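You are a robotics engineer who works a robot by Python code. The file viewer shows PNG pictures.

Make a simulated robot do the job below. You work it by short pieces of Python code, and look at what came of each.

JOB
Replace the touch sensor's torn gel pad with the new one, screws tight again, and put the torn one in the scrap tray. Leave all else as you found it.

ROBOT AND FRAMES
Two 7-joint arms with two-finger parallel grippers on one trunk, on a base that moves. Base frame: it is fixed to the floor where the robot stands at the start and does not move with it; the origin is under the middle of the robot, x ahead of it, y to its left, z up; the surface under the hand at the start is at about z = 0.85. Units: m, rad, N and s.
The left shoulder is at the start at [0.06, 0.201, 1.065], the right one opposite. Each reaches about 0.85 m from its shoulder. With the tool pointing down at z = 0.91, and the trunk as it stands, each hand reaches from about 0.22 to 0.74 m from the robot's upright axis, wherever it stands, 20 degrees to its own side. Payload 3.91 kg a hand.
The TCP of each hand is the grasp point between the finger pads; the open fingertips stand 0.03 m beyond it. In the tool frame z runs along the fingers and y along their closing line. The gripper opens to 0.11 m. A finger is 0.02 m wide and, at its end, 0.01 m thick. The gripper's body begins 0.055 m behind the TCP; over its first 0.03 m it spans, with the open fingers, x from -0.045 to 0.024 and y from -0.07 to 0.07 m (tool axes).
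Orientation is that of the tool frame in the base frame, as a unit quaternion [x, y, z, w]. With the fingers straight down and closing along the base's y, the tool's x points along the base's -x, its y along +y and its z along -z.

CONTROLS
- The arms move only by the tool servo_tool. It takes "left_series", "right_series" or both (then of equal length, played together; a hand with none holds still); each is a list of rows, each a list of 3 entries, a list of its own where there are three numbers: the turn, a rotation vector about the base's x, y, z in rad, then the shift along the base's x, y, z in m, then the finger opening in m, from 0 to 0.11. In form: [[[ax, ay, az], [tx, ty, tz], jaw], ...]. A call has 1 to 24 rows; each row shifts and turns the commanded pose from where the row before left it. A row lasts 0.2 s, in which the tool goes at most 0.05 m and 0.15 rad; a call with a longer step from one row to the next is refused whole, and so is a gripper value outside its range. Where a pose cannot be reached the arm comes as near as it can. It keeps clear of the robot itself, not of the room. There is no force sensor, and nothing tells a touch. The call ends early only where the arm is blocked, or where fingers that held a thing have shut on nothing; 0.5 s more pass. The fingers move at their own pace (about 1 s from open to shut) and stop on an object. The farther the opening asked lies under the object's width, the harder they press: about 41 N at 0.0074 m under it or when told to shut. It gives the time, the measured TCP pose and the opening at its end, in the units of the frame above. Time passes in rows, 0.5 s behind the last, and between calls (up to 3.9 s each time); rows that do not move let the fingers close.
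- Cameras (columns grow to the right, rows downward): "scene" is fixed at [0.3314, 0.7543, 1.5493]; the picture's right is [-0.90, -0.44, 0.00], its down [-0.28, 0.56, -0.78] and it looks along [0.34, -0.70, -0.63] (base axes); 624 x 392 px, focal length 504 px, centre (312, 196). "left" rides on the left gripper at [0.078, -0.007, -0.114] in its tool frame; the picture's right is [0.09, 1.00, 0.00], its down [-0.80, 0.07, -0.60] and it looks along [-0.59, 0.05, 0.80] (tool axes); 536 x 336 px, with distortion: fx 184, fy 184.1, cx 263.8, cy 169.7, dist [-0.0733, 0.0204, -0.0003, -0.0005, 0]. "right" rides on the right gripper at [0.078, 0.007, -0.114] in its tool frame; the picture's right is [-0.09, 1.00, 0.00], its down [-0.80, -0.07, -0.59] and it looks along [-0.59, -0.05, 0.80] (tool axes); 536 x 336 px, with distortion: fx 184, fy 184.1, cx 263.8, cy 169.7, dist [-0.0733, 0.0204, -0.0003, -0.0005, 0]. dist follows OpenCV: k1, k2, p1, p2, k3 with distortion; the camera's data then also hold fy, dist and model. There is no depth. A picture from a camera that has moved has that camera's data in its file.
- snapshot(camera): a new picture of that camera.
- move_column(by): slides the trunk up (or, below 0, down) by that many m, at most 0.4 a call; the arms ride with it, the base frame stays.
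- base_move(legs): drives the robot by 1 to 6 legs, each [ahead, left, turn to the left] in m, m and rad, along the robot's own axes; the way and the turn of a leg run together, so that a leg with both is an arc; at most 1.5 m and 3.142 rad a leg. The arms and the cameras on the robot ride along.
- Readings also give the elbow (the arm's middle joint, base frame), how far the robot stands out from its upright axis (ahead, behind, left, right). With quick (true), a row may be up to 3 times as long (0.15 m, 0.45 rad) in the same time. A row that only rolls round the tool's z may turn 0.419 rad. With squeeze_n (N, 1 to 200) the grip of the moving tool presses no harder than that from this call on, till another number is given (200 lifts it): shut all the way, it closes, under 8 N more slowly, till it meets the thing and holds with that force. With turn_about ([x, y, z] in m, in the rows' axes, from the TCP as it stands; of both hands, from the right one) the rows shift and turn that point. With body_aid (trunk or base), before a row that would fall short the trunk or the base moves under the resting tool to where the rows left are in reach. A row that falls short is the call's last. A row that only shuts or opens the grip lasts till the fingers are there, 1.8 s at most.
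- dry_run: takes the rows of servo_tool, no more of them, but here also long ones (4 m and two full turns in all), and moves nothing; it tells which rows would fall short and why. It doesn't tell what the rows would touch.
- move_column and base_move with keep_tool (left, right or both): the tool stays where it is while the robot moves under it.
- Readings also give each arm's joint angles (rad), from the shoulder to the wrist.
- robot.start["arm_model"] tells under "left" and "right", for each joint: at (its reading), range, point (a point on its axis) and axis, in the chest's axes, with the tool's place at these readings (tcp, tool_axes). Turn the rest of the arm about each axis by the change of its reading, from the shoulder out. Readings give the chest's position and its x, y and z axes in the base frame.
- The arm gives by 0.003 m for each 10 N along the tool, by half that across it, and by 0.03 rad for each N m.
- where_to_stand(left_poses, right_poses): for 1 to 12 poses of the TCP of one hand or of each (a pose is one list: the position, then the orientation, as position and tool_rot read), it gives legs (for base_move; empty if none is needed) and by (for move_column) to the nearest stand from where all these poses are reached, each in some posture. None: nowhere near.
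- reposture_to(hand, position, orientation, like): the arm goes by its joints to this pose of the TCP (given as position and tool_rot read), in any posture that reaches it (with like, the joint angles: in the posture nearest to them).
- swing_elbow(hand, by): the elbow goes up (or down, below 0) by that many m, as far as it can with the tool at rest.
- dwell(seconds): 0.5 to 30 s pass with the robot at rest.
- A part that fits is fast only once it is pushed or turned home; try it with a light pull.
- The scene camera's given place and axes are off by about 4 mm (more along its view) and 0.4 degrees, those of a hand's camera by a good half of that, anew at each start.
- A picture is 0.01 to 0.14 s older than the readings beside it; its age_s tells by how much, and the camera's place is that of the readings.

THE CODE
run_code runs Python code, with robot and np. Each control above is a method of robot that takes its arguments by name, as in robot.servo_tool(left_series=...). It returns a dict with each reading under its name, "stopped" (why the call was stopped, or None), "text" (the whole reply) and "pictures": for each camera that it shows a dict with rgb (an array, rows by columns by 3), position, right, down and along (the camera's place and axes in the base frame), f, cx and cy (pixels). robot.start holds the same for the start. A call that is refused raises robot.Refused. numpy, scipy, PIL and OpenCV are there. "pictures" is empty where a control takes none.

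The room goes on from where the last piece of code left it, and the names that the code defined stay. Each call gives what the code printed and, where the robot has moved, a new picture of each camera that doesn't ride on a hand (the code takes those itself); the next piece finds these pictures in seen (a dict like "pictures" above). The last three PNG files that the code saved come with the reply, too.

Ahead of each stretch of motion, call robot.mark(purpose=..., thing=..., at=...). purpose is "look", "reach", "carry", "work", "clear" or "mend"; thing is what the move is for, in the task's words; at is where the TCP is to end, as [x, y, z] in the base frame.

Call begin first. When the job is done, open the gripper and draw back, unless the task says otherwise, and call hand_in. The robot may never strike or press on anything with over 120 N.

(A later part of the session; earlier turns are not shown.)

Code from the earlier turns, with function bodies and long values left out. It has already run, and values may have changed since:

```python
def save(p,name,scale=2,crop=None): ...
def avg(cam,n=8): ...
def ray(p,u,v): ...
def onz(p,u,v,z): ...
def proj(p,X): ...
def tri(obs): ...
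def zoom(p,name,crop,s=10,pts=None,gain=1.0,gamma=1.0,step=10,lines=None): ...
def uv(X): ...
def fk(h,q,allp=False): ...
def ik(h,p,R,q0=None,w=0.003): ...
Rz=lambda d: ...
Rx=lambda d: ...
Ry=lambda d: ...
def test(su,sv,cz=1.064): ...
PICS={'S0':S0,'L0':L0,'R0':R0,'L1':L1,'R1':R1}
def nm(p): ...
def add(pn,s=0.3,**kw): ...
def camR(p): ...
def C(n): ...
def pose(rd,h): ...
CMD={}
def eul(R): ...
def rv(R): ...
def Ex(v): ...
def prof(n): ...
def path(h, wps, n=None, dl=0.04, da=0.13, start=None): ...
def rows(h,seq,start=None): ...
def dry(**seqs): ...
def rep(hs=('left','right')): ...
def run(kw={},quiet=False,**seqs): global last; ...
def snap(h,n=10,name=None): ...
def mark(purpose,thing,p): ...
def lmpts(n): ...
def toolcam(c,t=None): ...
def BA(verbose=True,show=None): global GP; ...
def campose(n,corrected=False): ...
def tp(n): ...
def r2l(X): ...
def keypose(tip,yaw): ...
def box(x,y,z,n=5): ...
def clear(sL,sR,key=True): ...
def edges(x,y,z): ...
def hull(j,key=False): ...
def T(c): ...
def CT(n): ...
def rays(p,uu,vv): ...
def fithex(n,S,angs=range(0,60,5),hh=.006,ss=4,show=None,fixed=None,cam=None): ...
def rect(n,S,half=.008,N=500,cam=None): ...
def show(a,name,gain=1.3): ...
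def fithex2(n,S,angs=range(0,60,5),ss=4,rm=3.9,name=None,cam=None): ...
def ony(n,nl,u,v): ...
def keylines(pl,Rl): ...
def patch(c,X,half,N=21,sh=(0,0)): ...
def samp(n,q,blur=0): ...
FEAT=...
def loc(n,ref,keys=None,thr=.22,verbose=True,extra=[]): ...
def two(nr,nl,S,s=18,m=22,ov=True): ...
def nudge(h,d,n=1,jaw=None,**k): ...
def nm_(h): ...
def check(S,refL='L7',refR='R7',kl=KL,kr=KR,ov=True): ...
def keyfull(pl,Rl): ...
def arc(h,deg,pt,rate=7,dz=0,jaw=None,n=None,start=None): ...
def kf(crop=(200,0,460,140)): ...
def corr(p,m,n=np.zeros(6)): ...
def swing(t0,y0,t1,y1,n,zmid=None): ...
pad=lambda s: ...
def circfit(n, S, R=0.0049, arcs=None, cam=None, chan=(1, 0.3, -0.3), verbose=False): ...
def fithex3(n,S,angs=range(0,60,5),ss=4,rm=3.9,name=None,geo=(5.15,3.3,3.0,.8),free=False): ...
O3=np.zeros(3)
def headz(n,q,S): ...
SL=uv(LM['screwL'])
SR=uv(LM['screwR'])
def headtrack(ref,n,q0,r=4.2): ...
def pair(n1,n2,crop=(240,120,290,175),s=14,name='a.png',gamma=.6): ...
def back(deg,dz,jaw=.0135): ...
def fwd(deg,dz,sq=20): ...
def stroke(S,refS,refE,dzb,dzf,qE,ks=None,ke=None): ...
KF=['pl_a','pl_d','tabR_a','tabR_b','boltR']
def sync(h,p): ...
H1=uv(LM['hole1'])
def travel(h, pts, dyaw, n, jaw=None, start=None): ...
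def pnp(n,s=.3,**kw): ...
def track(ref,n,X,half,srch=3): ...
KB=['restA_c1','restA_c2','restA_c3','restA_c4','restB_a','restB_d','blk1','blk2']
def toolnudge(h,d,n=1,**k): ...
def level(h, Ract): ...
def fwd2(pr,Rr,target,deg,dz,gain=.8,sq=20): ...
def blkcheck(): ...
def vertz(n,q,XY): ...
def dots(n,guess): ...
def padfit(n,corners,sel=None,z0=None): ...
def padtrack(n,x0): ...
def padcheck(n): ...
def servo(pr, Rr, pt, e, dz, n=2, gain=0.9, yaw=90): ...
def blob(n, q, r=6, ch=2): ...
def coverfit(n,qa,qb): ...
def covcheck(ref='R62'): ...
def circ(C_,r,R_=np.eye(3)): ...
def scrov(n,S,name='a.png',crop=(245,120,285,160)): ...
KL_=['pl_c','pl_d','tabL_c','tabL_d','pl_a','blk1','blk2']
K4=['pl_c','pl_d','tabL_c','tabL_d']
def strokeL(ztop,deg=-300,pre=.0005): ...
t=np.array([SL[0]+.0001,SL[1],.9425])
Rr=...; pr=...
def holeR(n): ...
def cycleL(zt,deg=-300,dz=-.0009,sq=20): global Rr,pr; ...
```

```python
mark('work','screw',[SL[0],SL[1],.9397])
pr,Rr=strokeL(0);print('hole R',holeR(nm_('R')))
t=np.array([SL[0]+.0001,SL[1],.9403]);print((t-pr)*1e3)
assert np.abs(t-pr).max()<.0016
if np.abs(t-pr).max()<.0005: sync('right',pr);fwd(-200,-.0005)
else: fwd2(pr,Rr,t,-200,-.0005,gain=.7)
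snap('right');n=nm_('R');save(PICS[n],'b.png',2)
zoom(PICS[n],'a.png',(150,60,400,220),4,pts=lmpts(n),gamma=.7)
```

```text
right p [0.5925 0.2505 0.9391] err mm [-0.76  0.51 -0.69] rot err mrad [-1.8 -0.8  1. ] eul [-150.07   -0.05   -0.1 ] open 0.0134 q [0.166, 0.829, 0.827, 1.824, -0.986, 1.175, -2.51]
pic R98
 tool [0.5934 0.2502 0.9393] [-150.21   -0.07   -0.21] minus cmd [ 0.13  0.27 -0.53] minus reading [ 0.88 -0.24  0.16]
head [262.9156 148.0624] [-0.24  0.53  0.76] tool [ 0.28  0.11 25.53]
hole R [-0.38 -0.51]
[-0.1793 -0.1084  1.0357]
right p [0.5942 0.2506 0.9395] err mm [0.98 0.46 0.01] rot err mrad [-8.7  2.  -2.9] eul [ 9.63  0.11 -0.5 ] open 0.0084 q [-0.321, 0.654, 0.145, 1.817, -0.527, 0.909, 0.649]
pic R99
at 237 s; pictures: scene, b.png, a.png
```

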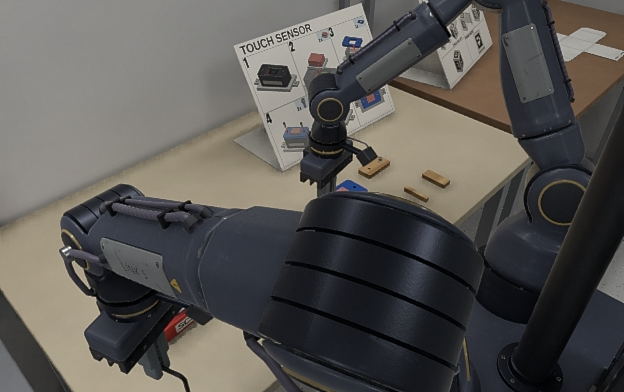

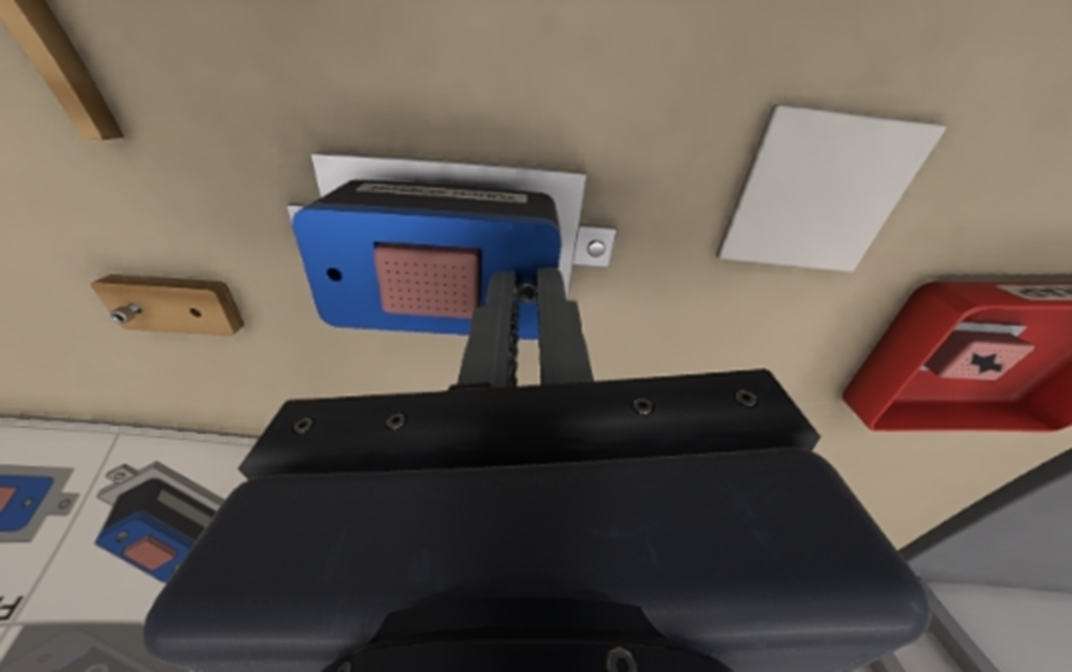

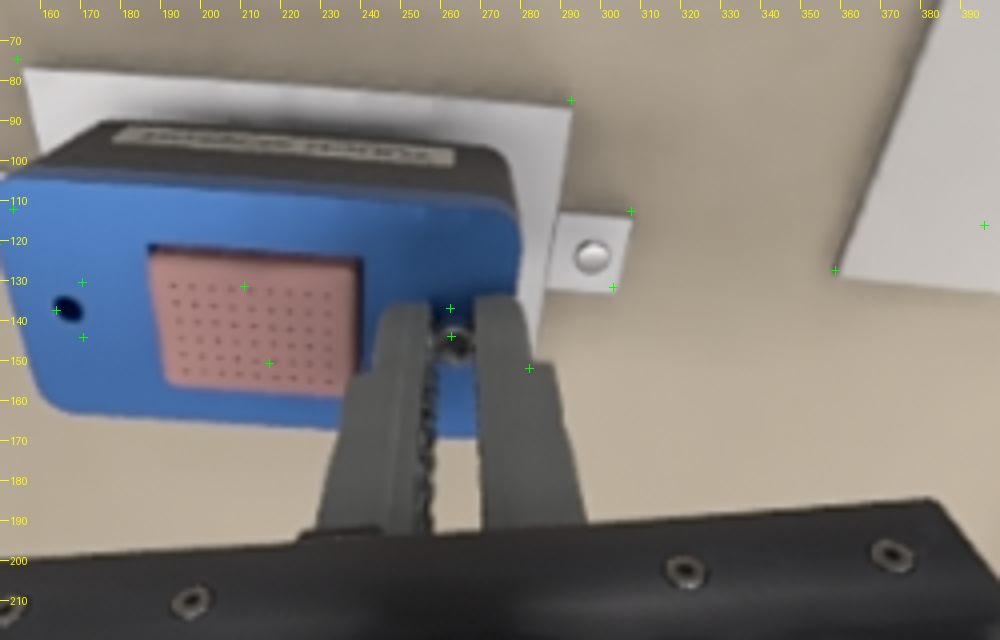

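```python
tgt=np.array([H1[0],H1[1],.9076])
mark('reach','screw',tgt)
p,R,_=CMD['right']
s=[[p,R,.0135]]
s+=path('right',[(p+[0,0,.008],None,.0135)],n=1,start=s[-1])
s+=travel('right',[p+[.002,-.012,.026],[.620,.13,.962],[.648,.012,.932],tgt],90-eul(R)[0],14,jaw=.017,start=s[-1])
print(np.round([q[0] for q in s],4))
run(right=s)
snap('right');n=nm_('R')
pr,Rr=loc(n,'R34',KB)
S=np.array([H1[0],H1[1],.8722]);q=circfit(n,S,chan=(-.5,0,1),verbose=True)
X=onz(CT(n),*q,.8722);hs=Rr.T@(X-pr);print(X,np.round(hs*1e3,2))
pair('R86',n)
```

```text
[[ 0.5933  0.2501  0.9395]
 [ 0.5933  0.2501  0.9475]
 [ 0.5934  0.2487  0.9529]
 [ 0.5944  0.2431  0.963 ]
 [ 0.5967  0.2309  0.9654]
 [ 0.6016  0.2086  0.965 ]
 [ 0.6083  0.1799  0.9641]
 [ 0.6154  0.1496  0.963 ]
 [ 0.6218  0.1221  0.9614]
 [ 0.6286  0.0924  0.9575]
 [ 0.6357  0.0616  0.9512]
 [ 0.6421  0.0342  0.9431]
 [ 0.6471  0.0149  0.9342]
 [ 0.6504  0.0044  0.9234]
 [ 0.6522 -0.0007  0.9128]
 [ 0.6528 -0.0019  0.9076]]
right p [ 0.6526 -0.0015  0.9073] err mm [-0.17  0.37 -0.3 ] rot err mrad [-4.4  0.7  0.4] eul [90.02  0.04 -0.25] open 0.0175 q [0.415, 0.618, 0.316, 1.663, -0.675, 0.942, -1.311]
pic R100
R100 nz [-0.63  0.38  0.63 -0.47  0.59  0.77] restA_c1(-0.01,0.05|0.08) restA_c2(0.07,0.05|0.10) restA_c3(0.07,-0.14|0.14) restA_c4(0.02,0.11|0.14) restB_a(-0.02,-0.09|0.07) restB_d(0.01,-0.05|0.07) blk1(-0.13,0.01|0.17) blk2(-0.05,0.09|0.17)
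 tool [ 0.6525 -0.0008  0.9078] [89.91  0.05 -0.28] minus cmd [-0.26  1.09  0.18] minus reading [-0.08  0.72  0.48]
circ R100 [ 0.6523 -0.0015  0.8722] R 4.68 rms 0.07 [263.8506 141.352 ]
[ 0.6523 -0.0015  0.8722] [ 0.53  0.17 35.58]
at 241 s; pictures: scene, a.png
```

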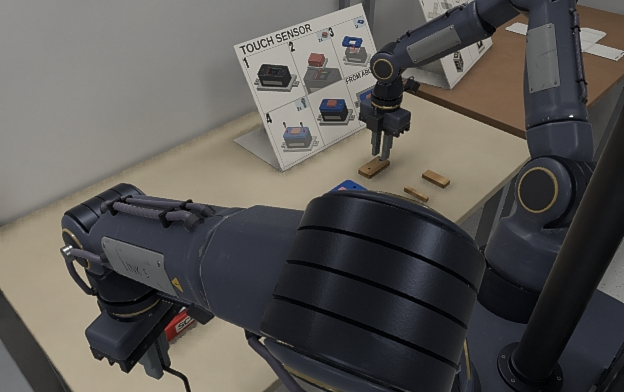

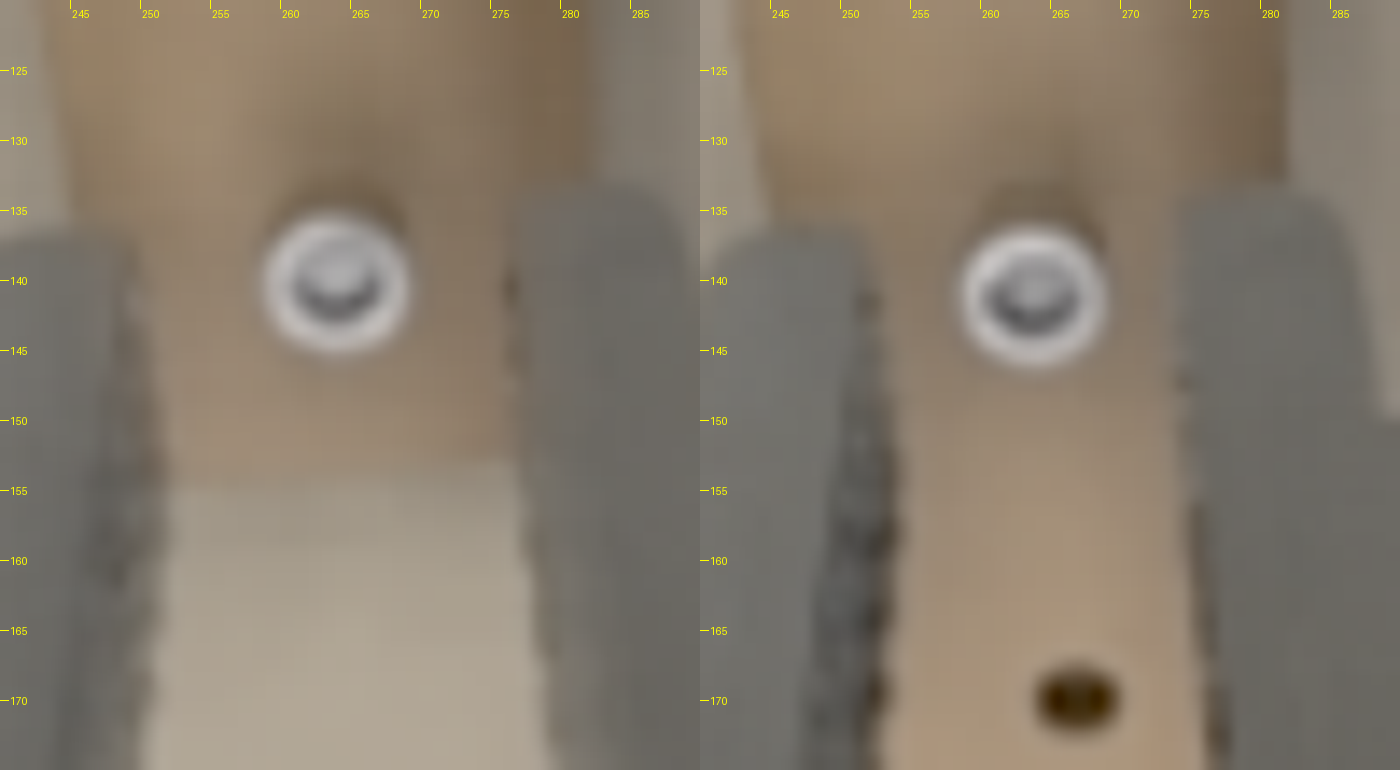

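```python
sync('right',pr)
t=pr+Rr@np.array([.0002,.0002,.0096])
mark('reach','screw',t)
s=path('right',[(t,None,.017)],n=2);s+=[[t,CMD['right'][1],0.]]
run(right=s,kw=dict(squeeze_n=20))
snap('right');n=nm_('R')
pr,Rr=loc(n,'R34',KB)
S=pr+Rr@np.array([0,0,.026]);S[2]=.8722
q=circfit(n,S,chan=(-.5,0,1),verbose=True)
X=onz(CT(n),*q,.8722);hs=Rr.T@(X-pr);print(X,np.round(hs*1e3,2))
pair('R87',n)
```

```text
right p [ 0.6533 -0.0017  0.8985] err mm [ 0.98 -0.66  0.32] rot err mrad [ 0.4 -2.8 -2.4] eul [89.86 -0.16  0.03] open 0.0085 q [0.422, 0.634, 0.311, 1.667, -0.682, 0.918, -1.309]
pic R101
R101 nz [-1.66 -0.24  0.99 -0.59  0.86 -1.91] restA_c1(0.02,0.12|0.11) restA_c2(0.11,-0.09|0.11) restA_c3(0.05,-0.01|0.17) restA_c4(0.00,0.09|0.16) restB_a(-0.12,-0.06|0.12) restB_d(-0.05,-0.04|0.17) blk1(0.10,-0.03|0.17) blk2(-0.18,0.00|0.14)
 tool [ 0.6527 -0.0012  0.8991] [89.91 -0.18  0.09] minus cmd [ 0.37 -0.17  0.9 ] minus reading [-0.62  0.49  0.58]
circ R101 [ 0.6529 -0.0009  0.8722] R 4.60 rms 0.13 [263.6028 146.8105]
[ 0.6529 -0.0009  0.8722] [-0.23 -0.12 26.88]
at 242 s; pictures: scene, a.png
```

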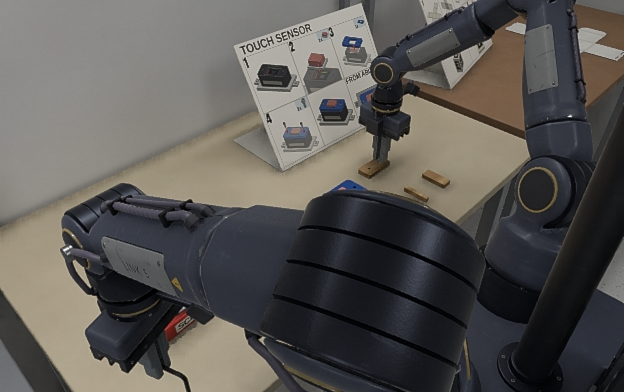

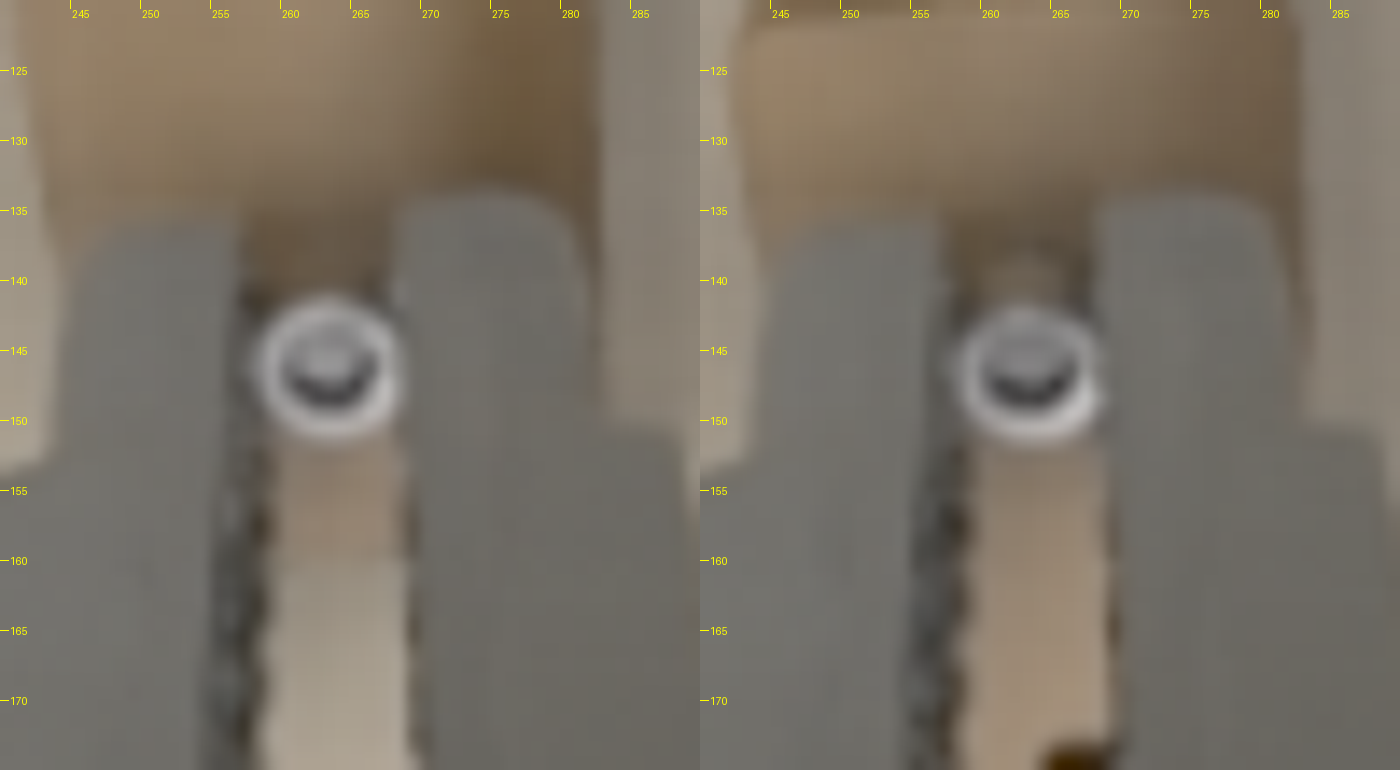

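```python
SCR=np.array([-.0002,-.0001,.0449])
sync('right',pr)
tgt=np.array([SR[0]-.0001,SR[1]+.0003,.9565])
mark('carry','screw',tgt)
s=path('right',[(pr+[0,0,.014],None,0.)],n=2)
s+=travel('right',[pr+[-.002,.008,.042],[.625,.08,.968],[.597,.154,.969],tgt],110,16,start=s[-1])
run(right=s,kw=dict(squeeze_n=20))
snap('right');n=nm_('R')
pr,Rr=loc(n,'R32',KF+['blk1','blk2'])
print('tip-hole',np.round((pr+Rr@SCR-SR)*1e3,2))
scrov(n,SR)
save(PICS[n],'b.png',2)
```

```text
right p [0.5923 0.1652 0.9552] err mm [-0.65  0.56 -1.3 ] rot err mrad [ 3.2 -3.1 -0.9] eul [-160.05   -0.18    0.18] open 0.0085 q [0.353, 0.627, 0.784, 1.901, -0.866, 1.11, -2.601]
pic R102
R102 nz [ 0.08 -1.08 -0.8  -0.47  0.37  1.03] pl_a(-0.02,-0.00|0.09) pl_d(0.07,-0.04|0.10) tabR_a(-0.02,0.16|0.13) tabR_b(-0.06,0.07|0.13) blk1(0.08,-0.04|0.08) blk2(-0.09,-0.07|0.14)
 tool [0.5919 0.1639 0.9551] [-159.97    0.1     0.2 ] minus cmd [-1.06 -0.75 -1.4 ] minus reading [-0.42 -1.31 -0.1 ]
tip-hole [-1.46 -0.27 -3.75]
at 246 s; pictures: scene, a.png, b.png
```

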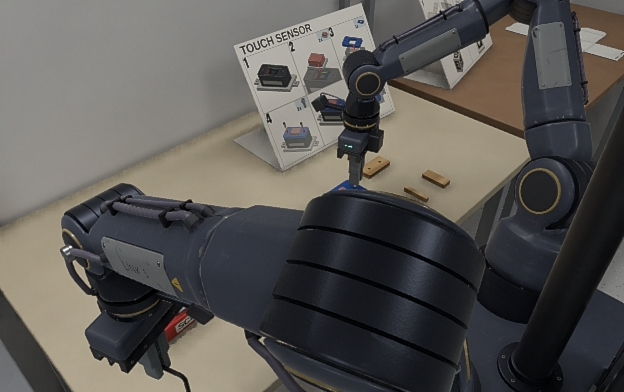

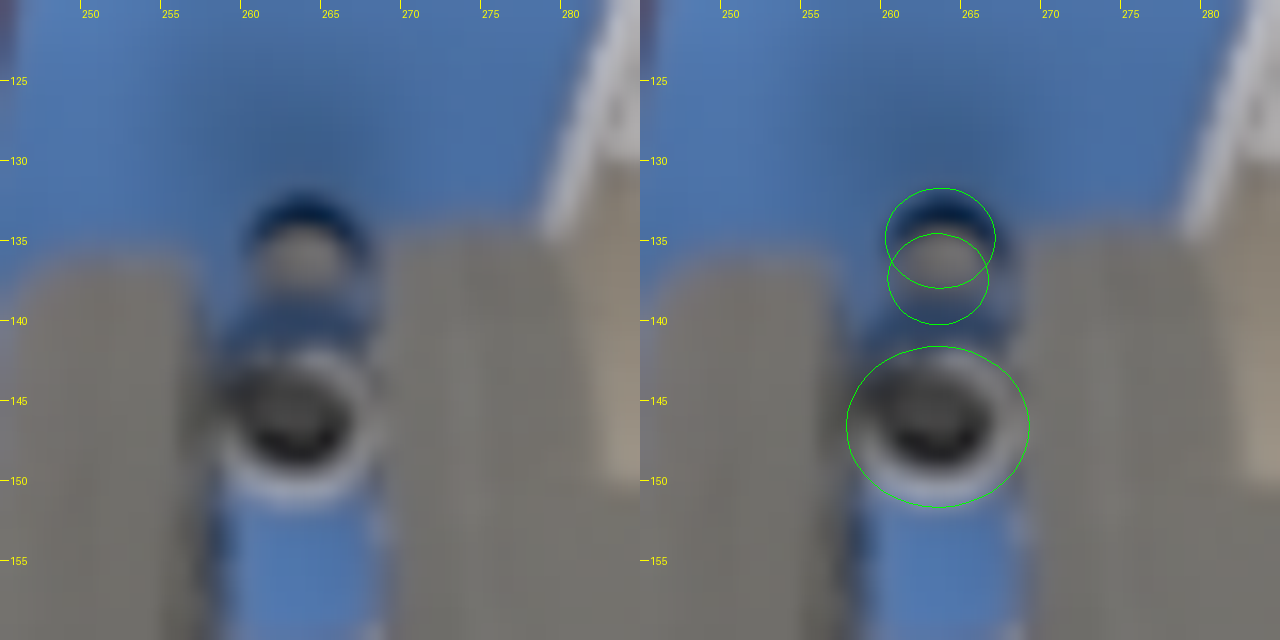

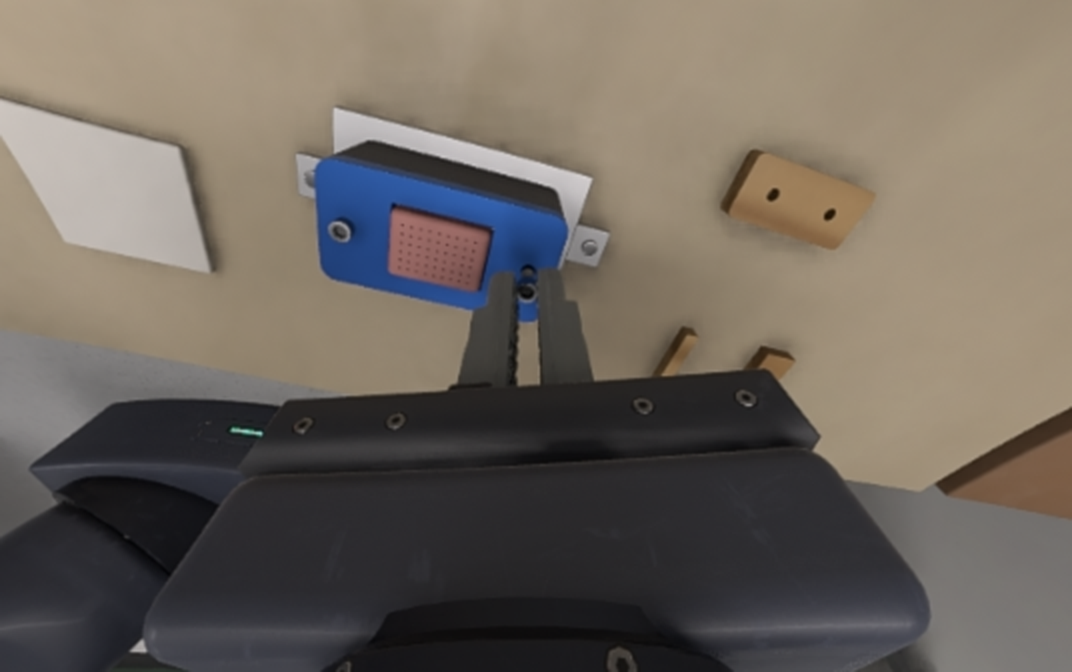

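```python
sync('right',pr)
mark('carry','screw',[SR[0],SR[1],.9445])
R=CMD['right'][1]
s=[[pr+np.array(d)*1e-3,R,0.] for d in [(.6,0,-.8),(.7,0,-2.0),(.7,0,-3.6),(.7,0,-5.2)]]
run(right=s,kw=dict(squeeze_n=20))
snap('right');n=nm_('R')
KR_=KF+['blk1','blk2']
pr,Rr=loc(n,'R32',KR_)
print('tip-hole',np.round((pr+Rr@SCR-SR)*1e3,2))
scrov(n,SR)
print(headtrack('R102',n,[263.5,146.6]))
```

```text
right p [0.5941 0.164  0.9513] err mm [1.48 0.09 1.4 ] rot err mrad [ 3.2 -3.1 -2.9] eul [-160.17   -0.18    0.18] open 0.0085 q [0.349, 0.635, 0.775, 1.899, -0.876, 1.103, -2.595]
pic R103
R103 nz [ 1.07 -0.34 -0.1   0.59 -0.19  2.34] pl_a(0.04,-0.03|0.06) pl_d(-0.00,0.00|0.13) tabR_a(-0.04,0.08|0.07) tabR_b(-0.01,0.04|0.09) blk1(0.01,-0.04|0.09) blk2(-0.04,-0.10|0.14)
 tool [0.5931 0.1642 0.9508] [-160.05    0.06    0.14] minus cmd [0.49 0.28 0.87] minus reading [-0.99  0.19 -0.53]
tip-hole [-0.24 -0.03 -8.07]
[263.5157 146.5968]
at 247 s; pictures: scene, a.png
```

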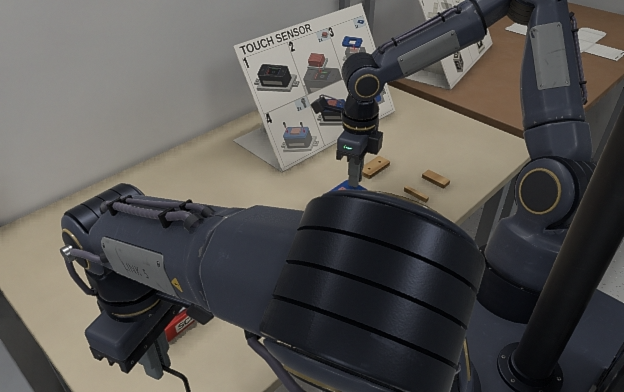

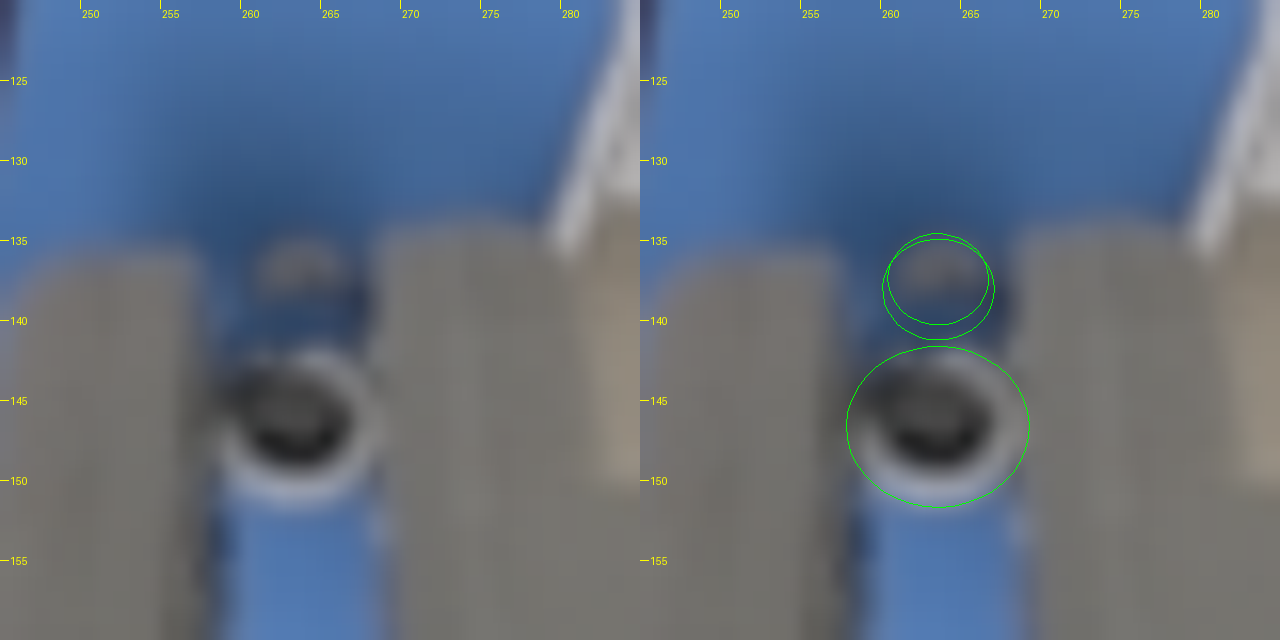

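```python
sync('right',pr)
nudge('right',[0,0,(.9438-pr[2])*1e3],n=3,kw=dict(squeeze_n=20))
snap('right');n=nm_('R')
pr,Rr=loc(n,'R32',KR_)
print('tip-hole',np.round((pr+Rr@SCR-SR)*1e3,2))
scrov(n,SR)
q=headtrack('R102',n,[263.5,146.6]);print(q,np.round((headz(n,q,SR)-SR)*1e3,2))
for k in ['R%d'%i for i in range(19,33)]:
    if k in PICS: print(k,PICS[k]['open'],np.round((tp(k)[0]-SR)*1e3,2),np.round(eul(tp(k)[1]),1),np.round((PICS[k]['cmd'][0]-SR)*1e3,2))
```

```text
right p [0.5938 0.1651 0.9432] err mm [ 0.65  0.85 -0.6 ] rot err mrad [ 4.4 -0.6 -0.9] eul [-160.05   -0.03    0.25] open 0.0085 q [0.349, 0.649, 0.764, 1.906, -0.89, 1.086, -2.588]
pic R104
R104 nz [ 1.3  -1.34  0.12 -0.62 -0.23  2.47] pl_a(0.04,-0.04|0.09) pl_d(0.02,0.02|0.09) tabR_a(-0.01,0.10|0.14) tabR_b(-0.19,-0.00|0.18) blk1(-0.02,0.03|0.09) blk2(0.06,-0.14|0.13)
 tool [0.593  0.1642 0.9433] [-160.05    0.15    0.19] minus cmd [-0.12  0.02 -0.5 ] minus reading [-0.76 -0.83  0.1 ]
tip-hole [ -0.43   0.03 -15.55]
[263.2476 147.4195] [-0.1   0.38  4.27]
R19 0.1097 [  -0.17 -105.58   -6.67] [-89.7   0.1  47.9] [   1.92 -106.37   -5.94]
R20 0.0235 [ 0.86  0.78 38.78] [-100.2    0.2   -0.1] [ 2.49 -0.17 38.36]
R21 0.0144 [-0.22 -0.02 26.53] [-100.1    0.2   -0.2] [ 1.81 -0.56 26.06]
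R22 0.0089 [-0.7  -0.42 26.45] [-159.8    0.2    0.1] [ 2.03 -0.45 26.06]
R23 0.0089 [-0.68 -0.43 26.47] [-159.9    0.2    0.2] [ 2.03 -0.45 27.56]
R24 0.0139 [-0.04 -0.5  27.04] [-100.2    0.2    0.2] [ 2.03 -0.45 25.76]
R25 0.0089 [-0.25 -0.32 28.46] [-159.8    0.3    0.2] [ 2.03 -0.45 28.06]
R26 0.0138 [-0.74 -1.33 27.4 ] [-100.     0.2    0. ] [ 2.03 -0.45 25.36]
R27 0.0086 [-0.41 -0.39 27.97] [-159.8    0.4    0.1] [ 2.03 -0.45 27.66]
R28 0.0086 [-0.7  -0.87 27.53] [-159.9    0.3    0.3] [ 2.03 -0.45 30.16]
R29 0.0139 [-0.39 -1.24 27.86] [-100.2    0.4   -0.1] [ 2.03 -0.45 25.86]
R30 0.0086 [-0.82 -0.97 29.03] [-159.4    0.2    0.5] [ 2.03 -0.45 29.36]
R31 0.0132 [-0.49 -0.59 29.58] [-100.3    0.4   -0.1] [ 2.03 -0.45 26.56]
R32 0.0084 [-1.03 -1.45 33.84] [-159.7    0.2    0.2] [ 2.03 -0.45 30.26]
at 248 s; pictures: scene, a.png
```

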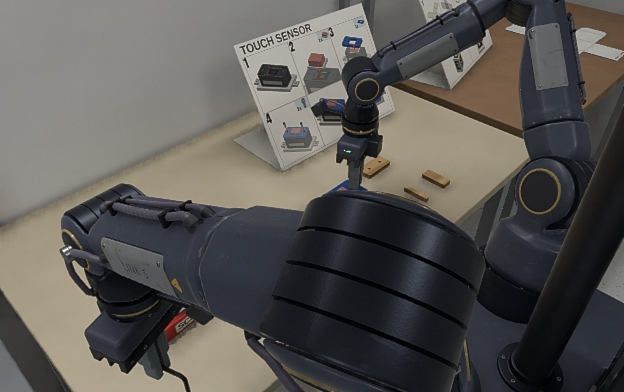

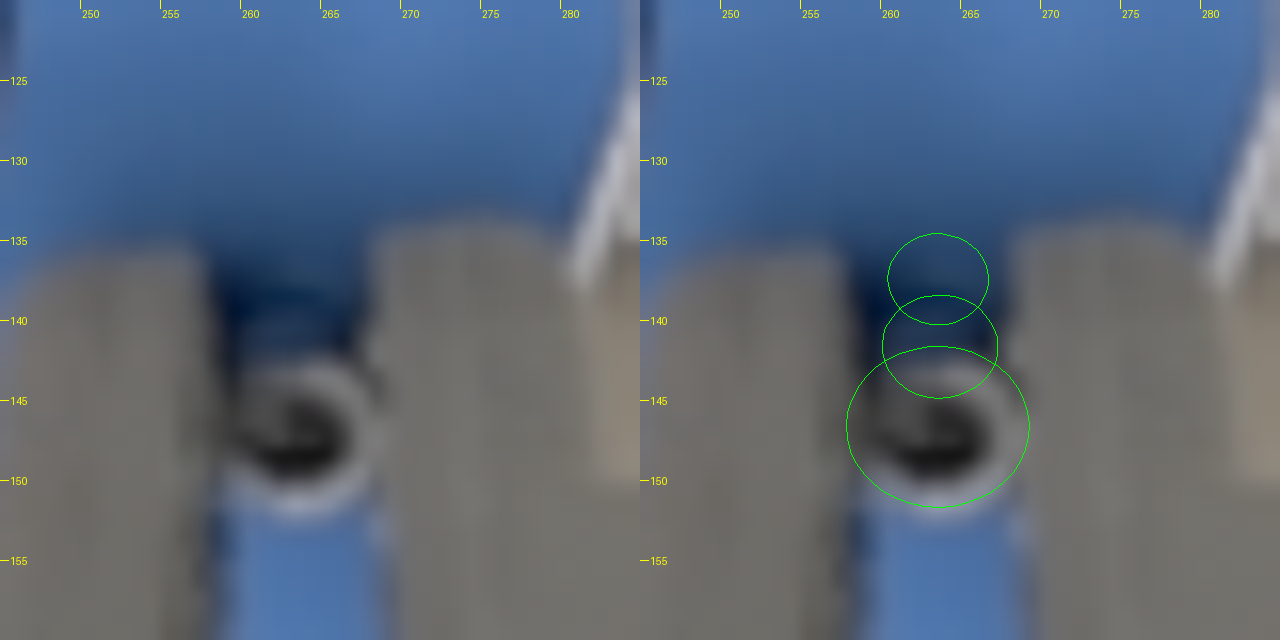

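```python
mark('work','screw',[SR[0],SR[1],.9427])
run(right=arc('right',-300,O3,rate=23.5,dz=-.0012),kw=dict(squeeze_n=20))
snap('right');n=nm_('R')
K5=['pl_c','pl_d','tabL_c','tabL_d']
for k in ['R21','R24','R26','R29','R31',n]:
    p_,R_=loc(k,'R21',K5,verbose=(k==n)) if k==n else tp(k)
    q=circfit(k,SR+[0,0,.002]);print(k,q,np.round((headz(k,q,SR)-SR)*1e3,2))
pr,Rr=tp(n);print(np.round((pr-SR)*1e3,2))
pair('R31',n);zoom(PICS[n],'b.png',(150,0,400,200),4,pts=lmpts(n),gamma=.7)
```

```text
right p [0.5928 0.1642 0.9426] err mm [-0.34  0.01  0.  ] rot err mrad [ 9.8  2.1 -2.6] eul [-100.15    0.12    0.56] open 0.0084 q [-0.494, 0.541, -0.344, 1.908, -0.222, 0.798, 2.096]
pic R105
R21 [264.1098 146.6969] [ 0.07 -0.02  0.22]
R24 [263.8124 146.657 ] [ 0.08 -0.02  1.09]
R26 [264.7656 146.392 ] [ 0.41 -0.11  2.88]
R29 [264.5214 146.6552] [ 0.45 -0.12  3.58]
R31 [264.6753 146.7177] [ 0.34 -0.09  4.36]
R105 nz [0. 0. 0. 0. 0. 0.] 
 tool [0.593  0.1635 0.9434] [-100.09    0.21    0.52] minus cmd [-0.11 -0.69  0.83] minus reading [ 0.23 -0.7   0.83]
R105 [263.6737 147.4735] [-0.04  0.01  5.37]
[-0.08 -0.86 29.48]
at 251 s; pictures: scene, a.png, b.png
```

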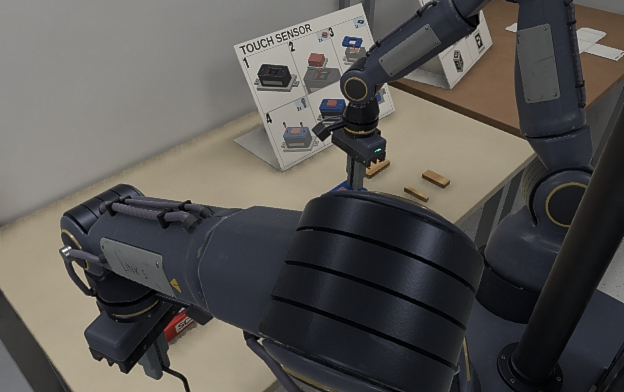

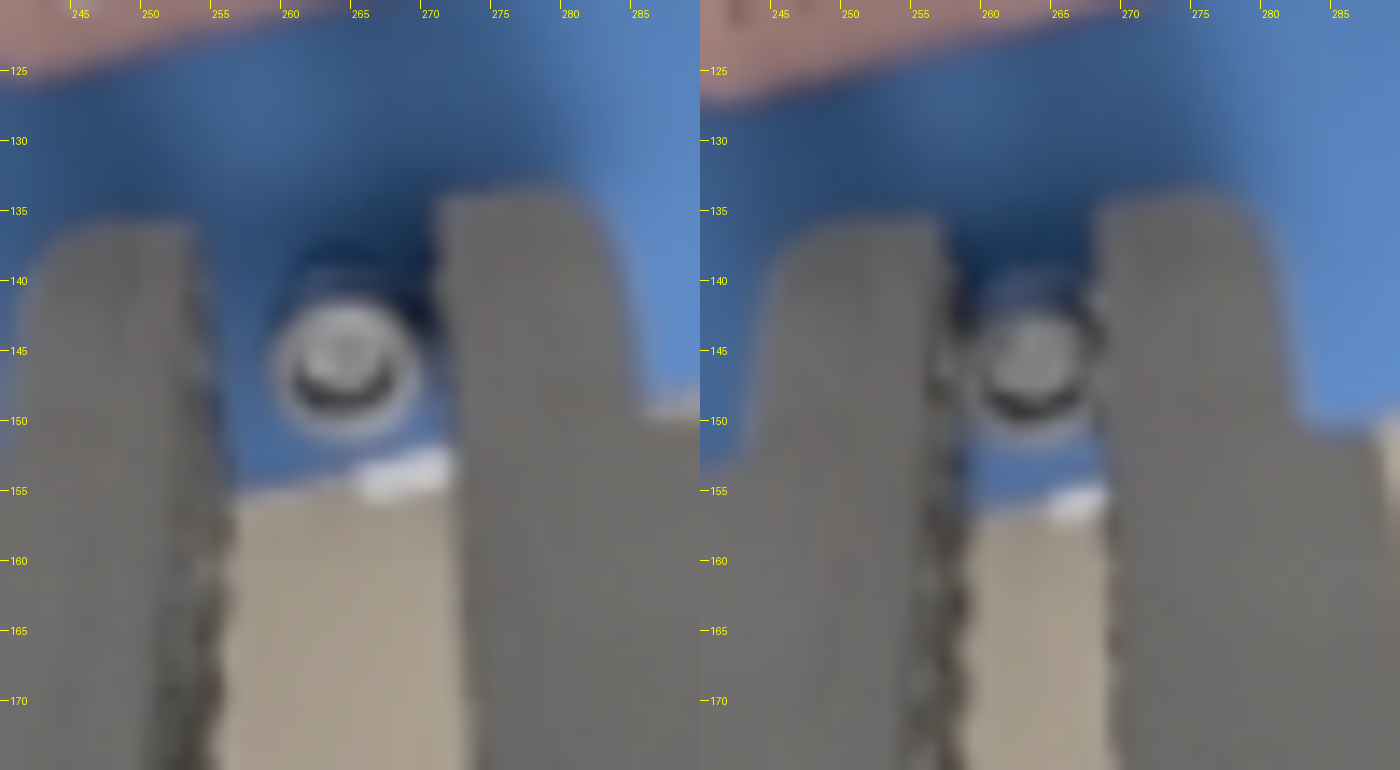

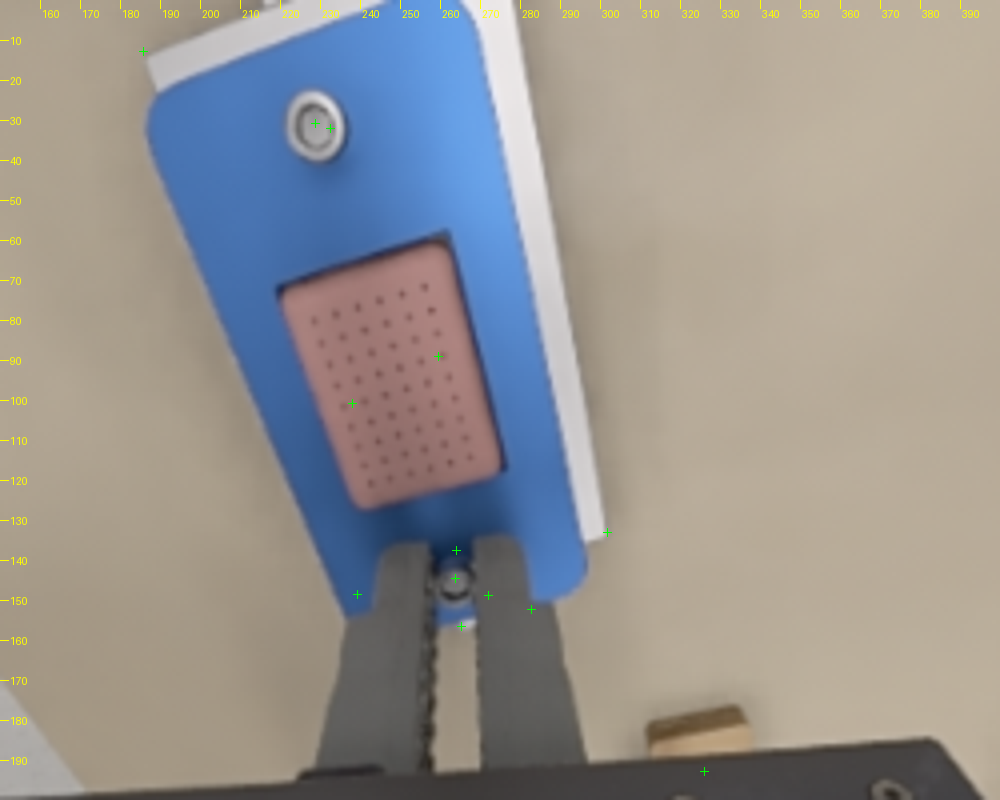

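```python
print({k:(np.round(v[0],4).tolist(),v[1]) for k,v in FEAT.items()})
for k in ['pl_a','pl_b','pl_c','pl_d','sL','cov0','cov1','cov2','cov3']: print(k,proj(CT('R105'),np.array(FEAT[k][0]))[0])
pr,Rr=loc('R105','R31',['pl_a','pl_c','sL','cov0','cov1','cov2','cov3'],thr=.3)
n='R105';q=circfit(n,SR+[0,0,.002]);print(q,np.round((headz(n,q,SR)-SR)*1e3,2))
fithex3('R105',SL,name='a.png')
```

```text
{'tearC': ([0.5935, 0.2075, 0.9152], 0.013), 'sR': ([0.5931, 0.1647, 0.9139], 0.0065), 'sL': ([0.5931, 0.2504, 0.914], 0.007), 'pl_c': ([0.5535, 0.2771, 0.8567], 0.008), 'pl_d': ([0.6328, 0.2772, 0.8567], 0.008), 'pl_b': ([0.5536, 0.1372, 0.8569], 0.008), 'pl_a': ([0.6326, 0.1381, 0.857], 0.008), 'tabL_c': ([0.5817, 0.2992, 0.8536], 0.008), 'tabL_d': ([0.605, 0.2988, 0.8537], 0.008), 'cov0': ([0.5662, 0.1536, 0.908], 0.009), 'opad0': ([0.5782, 0.1866, 0.9135], 0.006), 'cov1': ([0.6202, 0.1536, 0.908], 0.009), 'opad1': ([0.6082, 0.1866, 0.9135], 0.006), 'cov2': ([0.6202, 0.2616, 0.908], 0.009), 'opad2': ([0.6082, 0.2286, 0.9135], 0.006), 'cov3': ([0.5662, 0.2616, 0.908], 0.009), 'opad3': ([0.5782, 0.2286, 0.9135], 0.006), 'boltR': ([0.5932, 0.1256, 0.8557], 0.008), 'hole2': ([0.6532, 0.0379, 0.8617], 0.012), 'tabR_a': ([0.6051, 0.1159, 0.8537], 0.008), 'tabR_b': ([0.5816, 0.1157, 0.8537], 0.008), '_': ([5, 5, 5], 0.001), 'restA_c1': ([0.5529, -0.0573, 0.8622], 0.008), 'restA_c2': ([0.5529, -0.0315, 0.8622], 0.008), 'restA_c3': ([0.4936, -0.0319, 0.8621], 0.008), 'restA_c4': ([0.494, -0.0574, 0.8621], 0.008), 'restB_a': ([0.5532, 0.028, 0.8622], 0.008), 'restB_d': ([0.5529, 0.0379, 0.8621], 0.008), 'blk1': ([0.6388, -0.0209, 0.8622], 0.007), 'blk2': ([0.6668, -0.0209, 0.8622], 0.007), 'blk3': ([0.6389, 0.0569, 0.8622], 0.007), 'blk4': ([0.6669, 0.0569, 0.8622], 0.007), 's1':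 ([0.6523, -0.0024, 0.8722], 0.007), 'bhR': ([0.5932, 0.164, 0.8996], 0.006), 'bhL': ([0.5933, 0.2498, 0.8996], 0.006)}
pl_a [301.9969 133.0989]
pl_b [239.2636 148.7293]
pl_c [185.8681  12.8971]
pl_d [274.9489 -21.0472]
sL [228.584   30.1969]
cov0 [239.8604 157.5932]
cov1 [295.2692 144.7419]
cov2 [264.7903  -4.2241]
cov3 [186.2782  24.8215]
R105 nz [ 0.5   0.41 -0.61  0.17 -0.1  -1.92] pl_a(0.07,0.22|0.22) sL(0.18,1.04|0.17) cov1(-0.55,-0.36|0.27) cov3(-0.04,-0.17|0.11)
 tool [0.5932 0.1641 0.9428] [-100.2     0.21    0.53] minus cmd [ 0.1  -0.08  0.2 ] minus reading [ 0.44 -0.09  0.2 ]
[263.6661 147.4808] [-0.01  0.    3.59]
R105 0:6.8 5:6.3 10:5.9 15:5.8 20:6.1 25:6.6 30:7.1 35:7.5 40:7.7 45:7.8 50:7.6 55:7.3
 fit cx,cy,ang,blur,af,rc,dep,k [ 0.18  0.   14.17  0.57] rms 5.82
 centre [0.5933 0.2501 0.9137] [228.7255  31.963 ]
at 251 s; pictures: a.png
```

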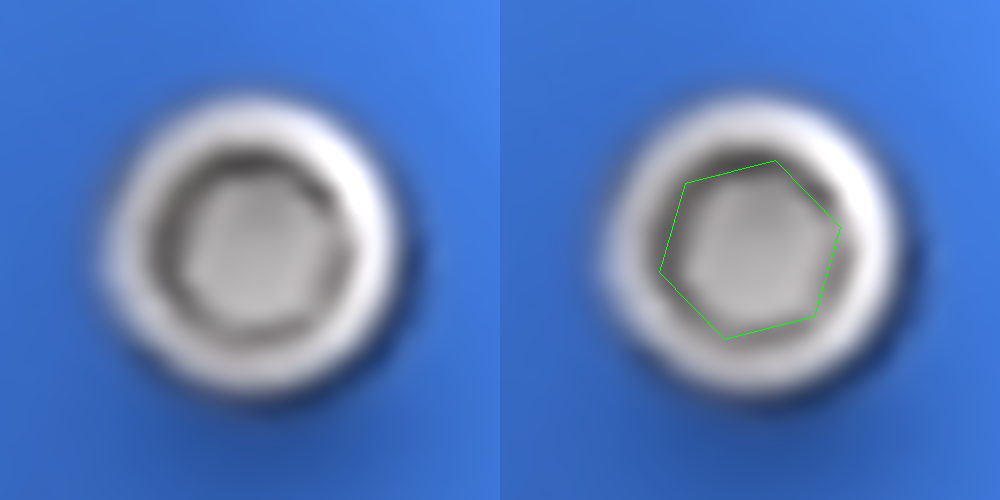

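```python
K6=['pl_a','pl_c','sL','cov1','cov3']
def cycleR(zt,deg=-300,dz=-.0009,sq=20,bk=300):
    global pr,Rr
    back(bk,0.)
    snap('right');n=nm_('R');pr,Rr=loc(n,'R104',KR_,verbose=False);q=circfit(n,SR+[0,0,.002]);print('head',q,np.round((headz(n,q,SR)-SR)*1e3,2),'tool',np.round((pr-SR)*1e3,2))
    t=np.array([SR[0],SR[1]-.0001,zt]);print((t-pr)*1e3)
    assert np.abs(t-pr).max()<.0016
    if np.abs(t-pr).max()<.0005: sync('right',pr);fwd(deg,dz,sq)
    else: fwd2(pr,Rr,t,deg,dz,gain=.7,sq=sq)
    snap('right');n=nm_('R');pr,Rr=loc(n,'R105',K6);q=circfit(n,SR+[0,0,.001]);print('head',q,np.round((headz(n,q,SR)-SR)*1e3,2),'tool',np.round((pr-SR)*1e3,2))
    fithex3(n,SL,name='b.png')
mark('work','screw',[SR[0],SR[1],.9418])
cycleR(.9428)
pair('R105',nm_('R'))
```

```text
right p [0.5925 0.1636 0.9431] err mm [-0.57 -0.59  0.5 ] rot err mrad [ 7.6 -3.7  7.1] eul [-159.59   -0.21    0.44] open 0.0134 q [0.342, 0.641, 0.749, 1.911, -0.881, 1.07, -2.602]
pic R106
 tool [0.5928 0.1633 0.9429] [-159.66   -0.08    0.42] minus cmd [-0.34 -0.93  0.33] minus reading [ 0.23 -0.34 -0.17]
head [262.8033 146.8482] [ 0.   -0.02  3.5 ] tool [-0.31 -1.1  28.99]
[ 0.3099  0.9998 -0.1306]
right p [0.5933 0.164  0.9422] err mm [ 0.29 -0.02  0.26] rot err mrad [  4.1   1.7 -11.3] eul [-100.31    0.1     0.24] open 0.0084 q [-0.517, 0.55, -0.365, 1.904, -0.213, 0.798, 2.094]
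pic R107
R107 nz [ 1.35  0.31  0.94  0.26 -0.24 -1.37] pl_a(-0.01,-0.07|0.07) sL(0.11,-0.10|0.16) cov1(-0.04,0.16|0.08) cov3(-0.00,0.00|0.07)
 tool [0.5932 0.1649 0.9421] [-100.34    0.11    0.06] minus cmd [0.26 0.95 0.19] minus reading [-0.02  0.97 -0.07]
head [263.9892 147.8678] [ 0.19 -0.05  2.55] tool [ 0.17  0.55 28.19]
R107 0:5.6 5:5.1 10:4.8 15:4.8 20:5.1 25:5.6 30:6.2 35:6.5 40:6.7 45:6.7 50:6.5 55:6.1
 fit cx,cy,ang,blur,af,rc,dep,k [ 0.12  0.04 11.7   0.53] rms 4.73
 centre [0.5932 0.2501 0.9137] [228.152   33.0217]
at 260 s; pictures: scene, b.png, a.png
```

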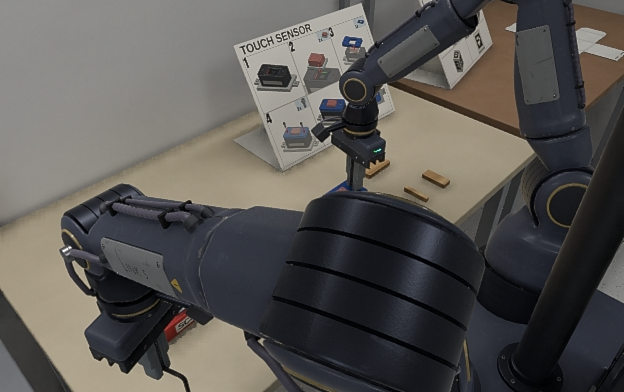

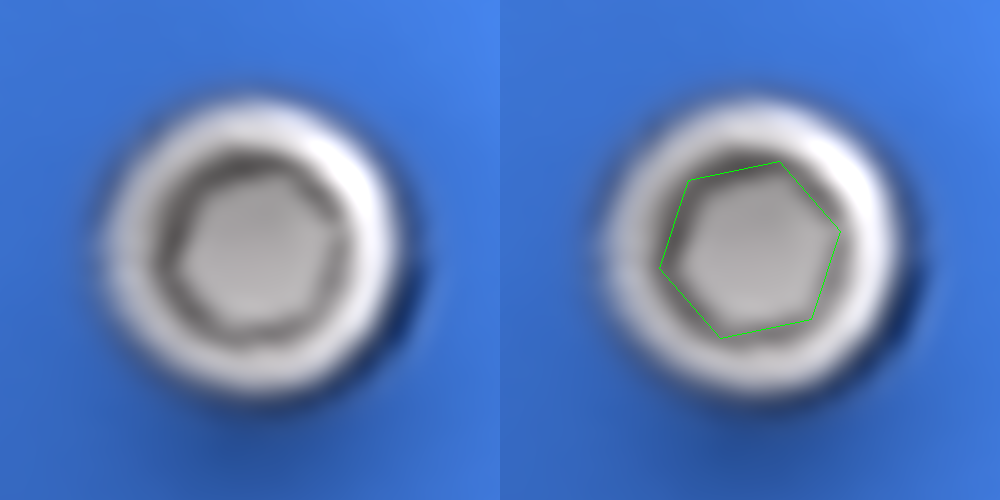

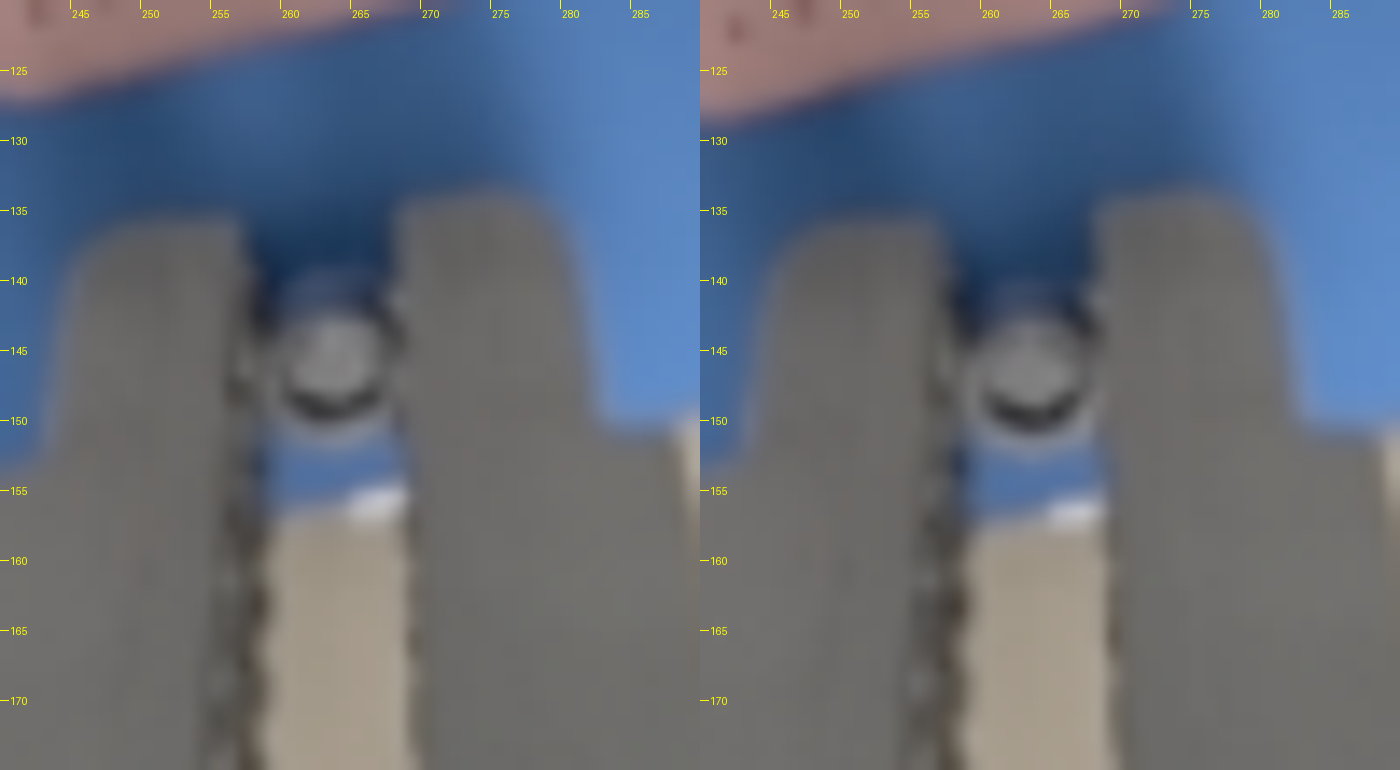

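```python
mark('work','screw',[SR[0],SR[1],.9402])
cycleR(.9419)
cycleR(.9411,dz=-.0008)
pair('R107',nm_('R'))
```

```text
right p [0.5915 0.1655 0.9406] err mm [-1.47  1.51 -1.34] rot err mrad [-4.4  0.6 -4.9] eul [-159.94    0.03   -0.25] open 0.0133 q [0.337, 0.656, 0.754, 1.909, -0.902, 1.084, -2.578]
pic R108
 tool [0.5925 0.1645 0.9403] [-159.81    0.1    -0.36] minus cmd [-0.47  0.55 -1.69] minus reading [ 1.01 -0.96 -0.35]
head [263.9909 147.7454] [ 0.02 -0.07  2.52] tool [-0.56  0.15 26.31]
[ 0.559  -0.2506  1.6483]
Traceback (most recent call last):
  File "code121", line 3, in <module>
    cycleR(.9419)
    ~~~~~~^^^^^^^
  File "code120", line 8, in cycleR
    assert np.abs(t-pr).max()<.0016
           ^^^^^^^^^^^^^^^^^^^^^^^^
AssertionError
at 264 s; pictures: scene
```

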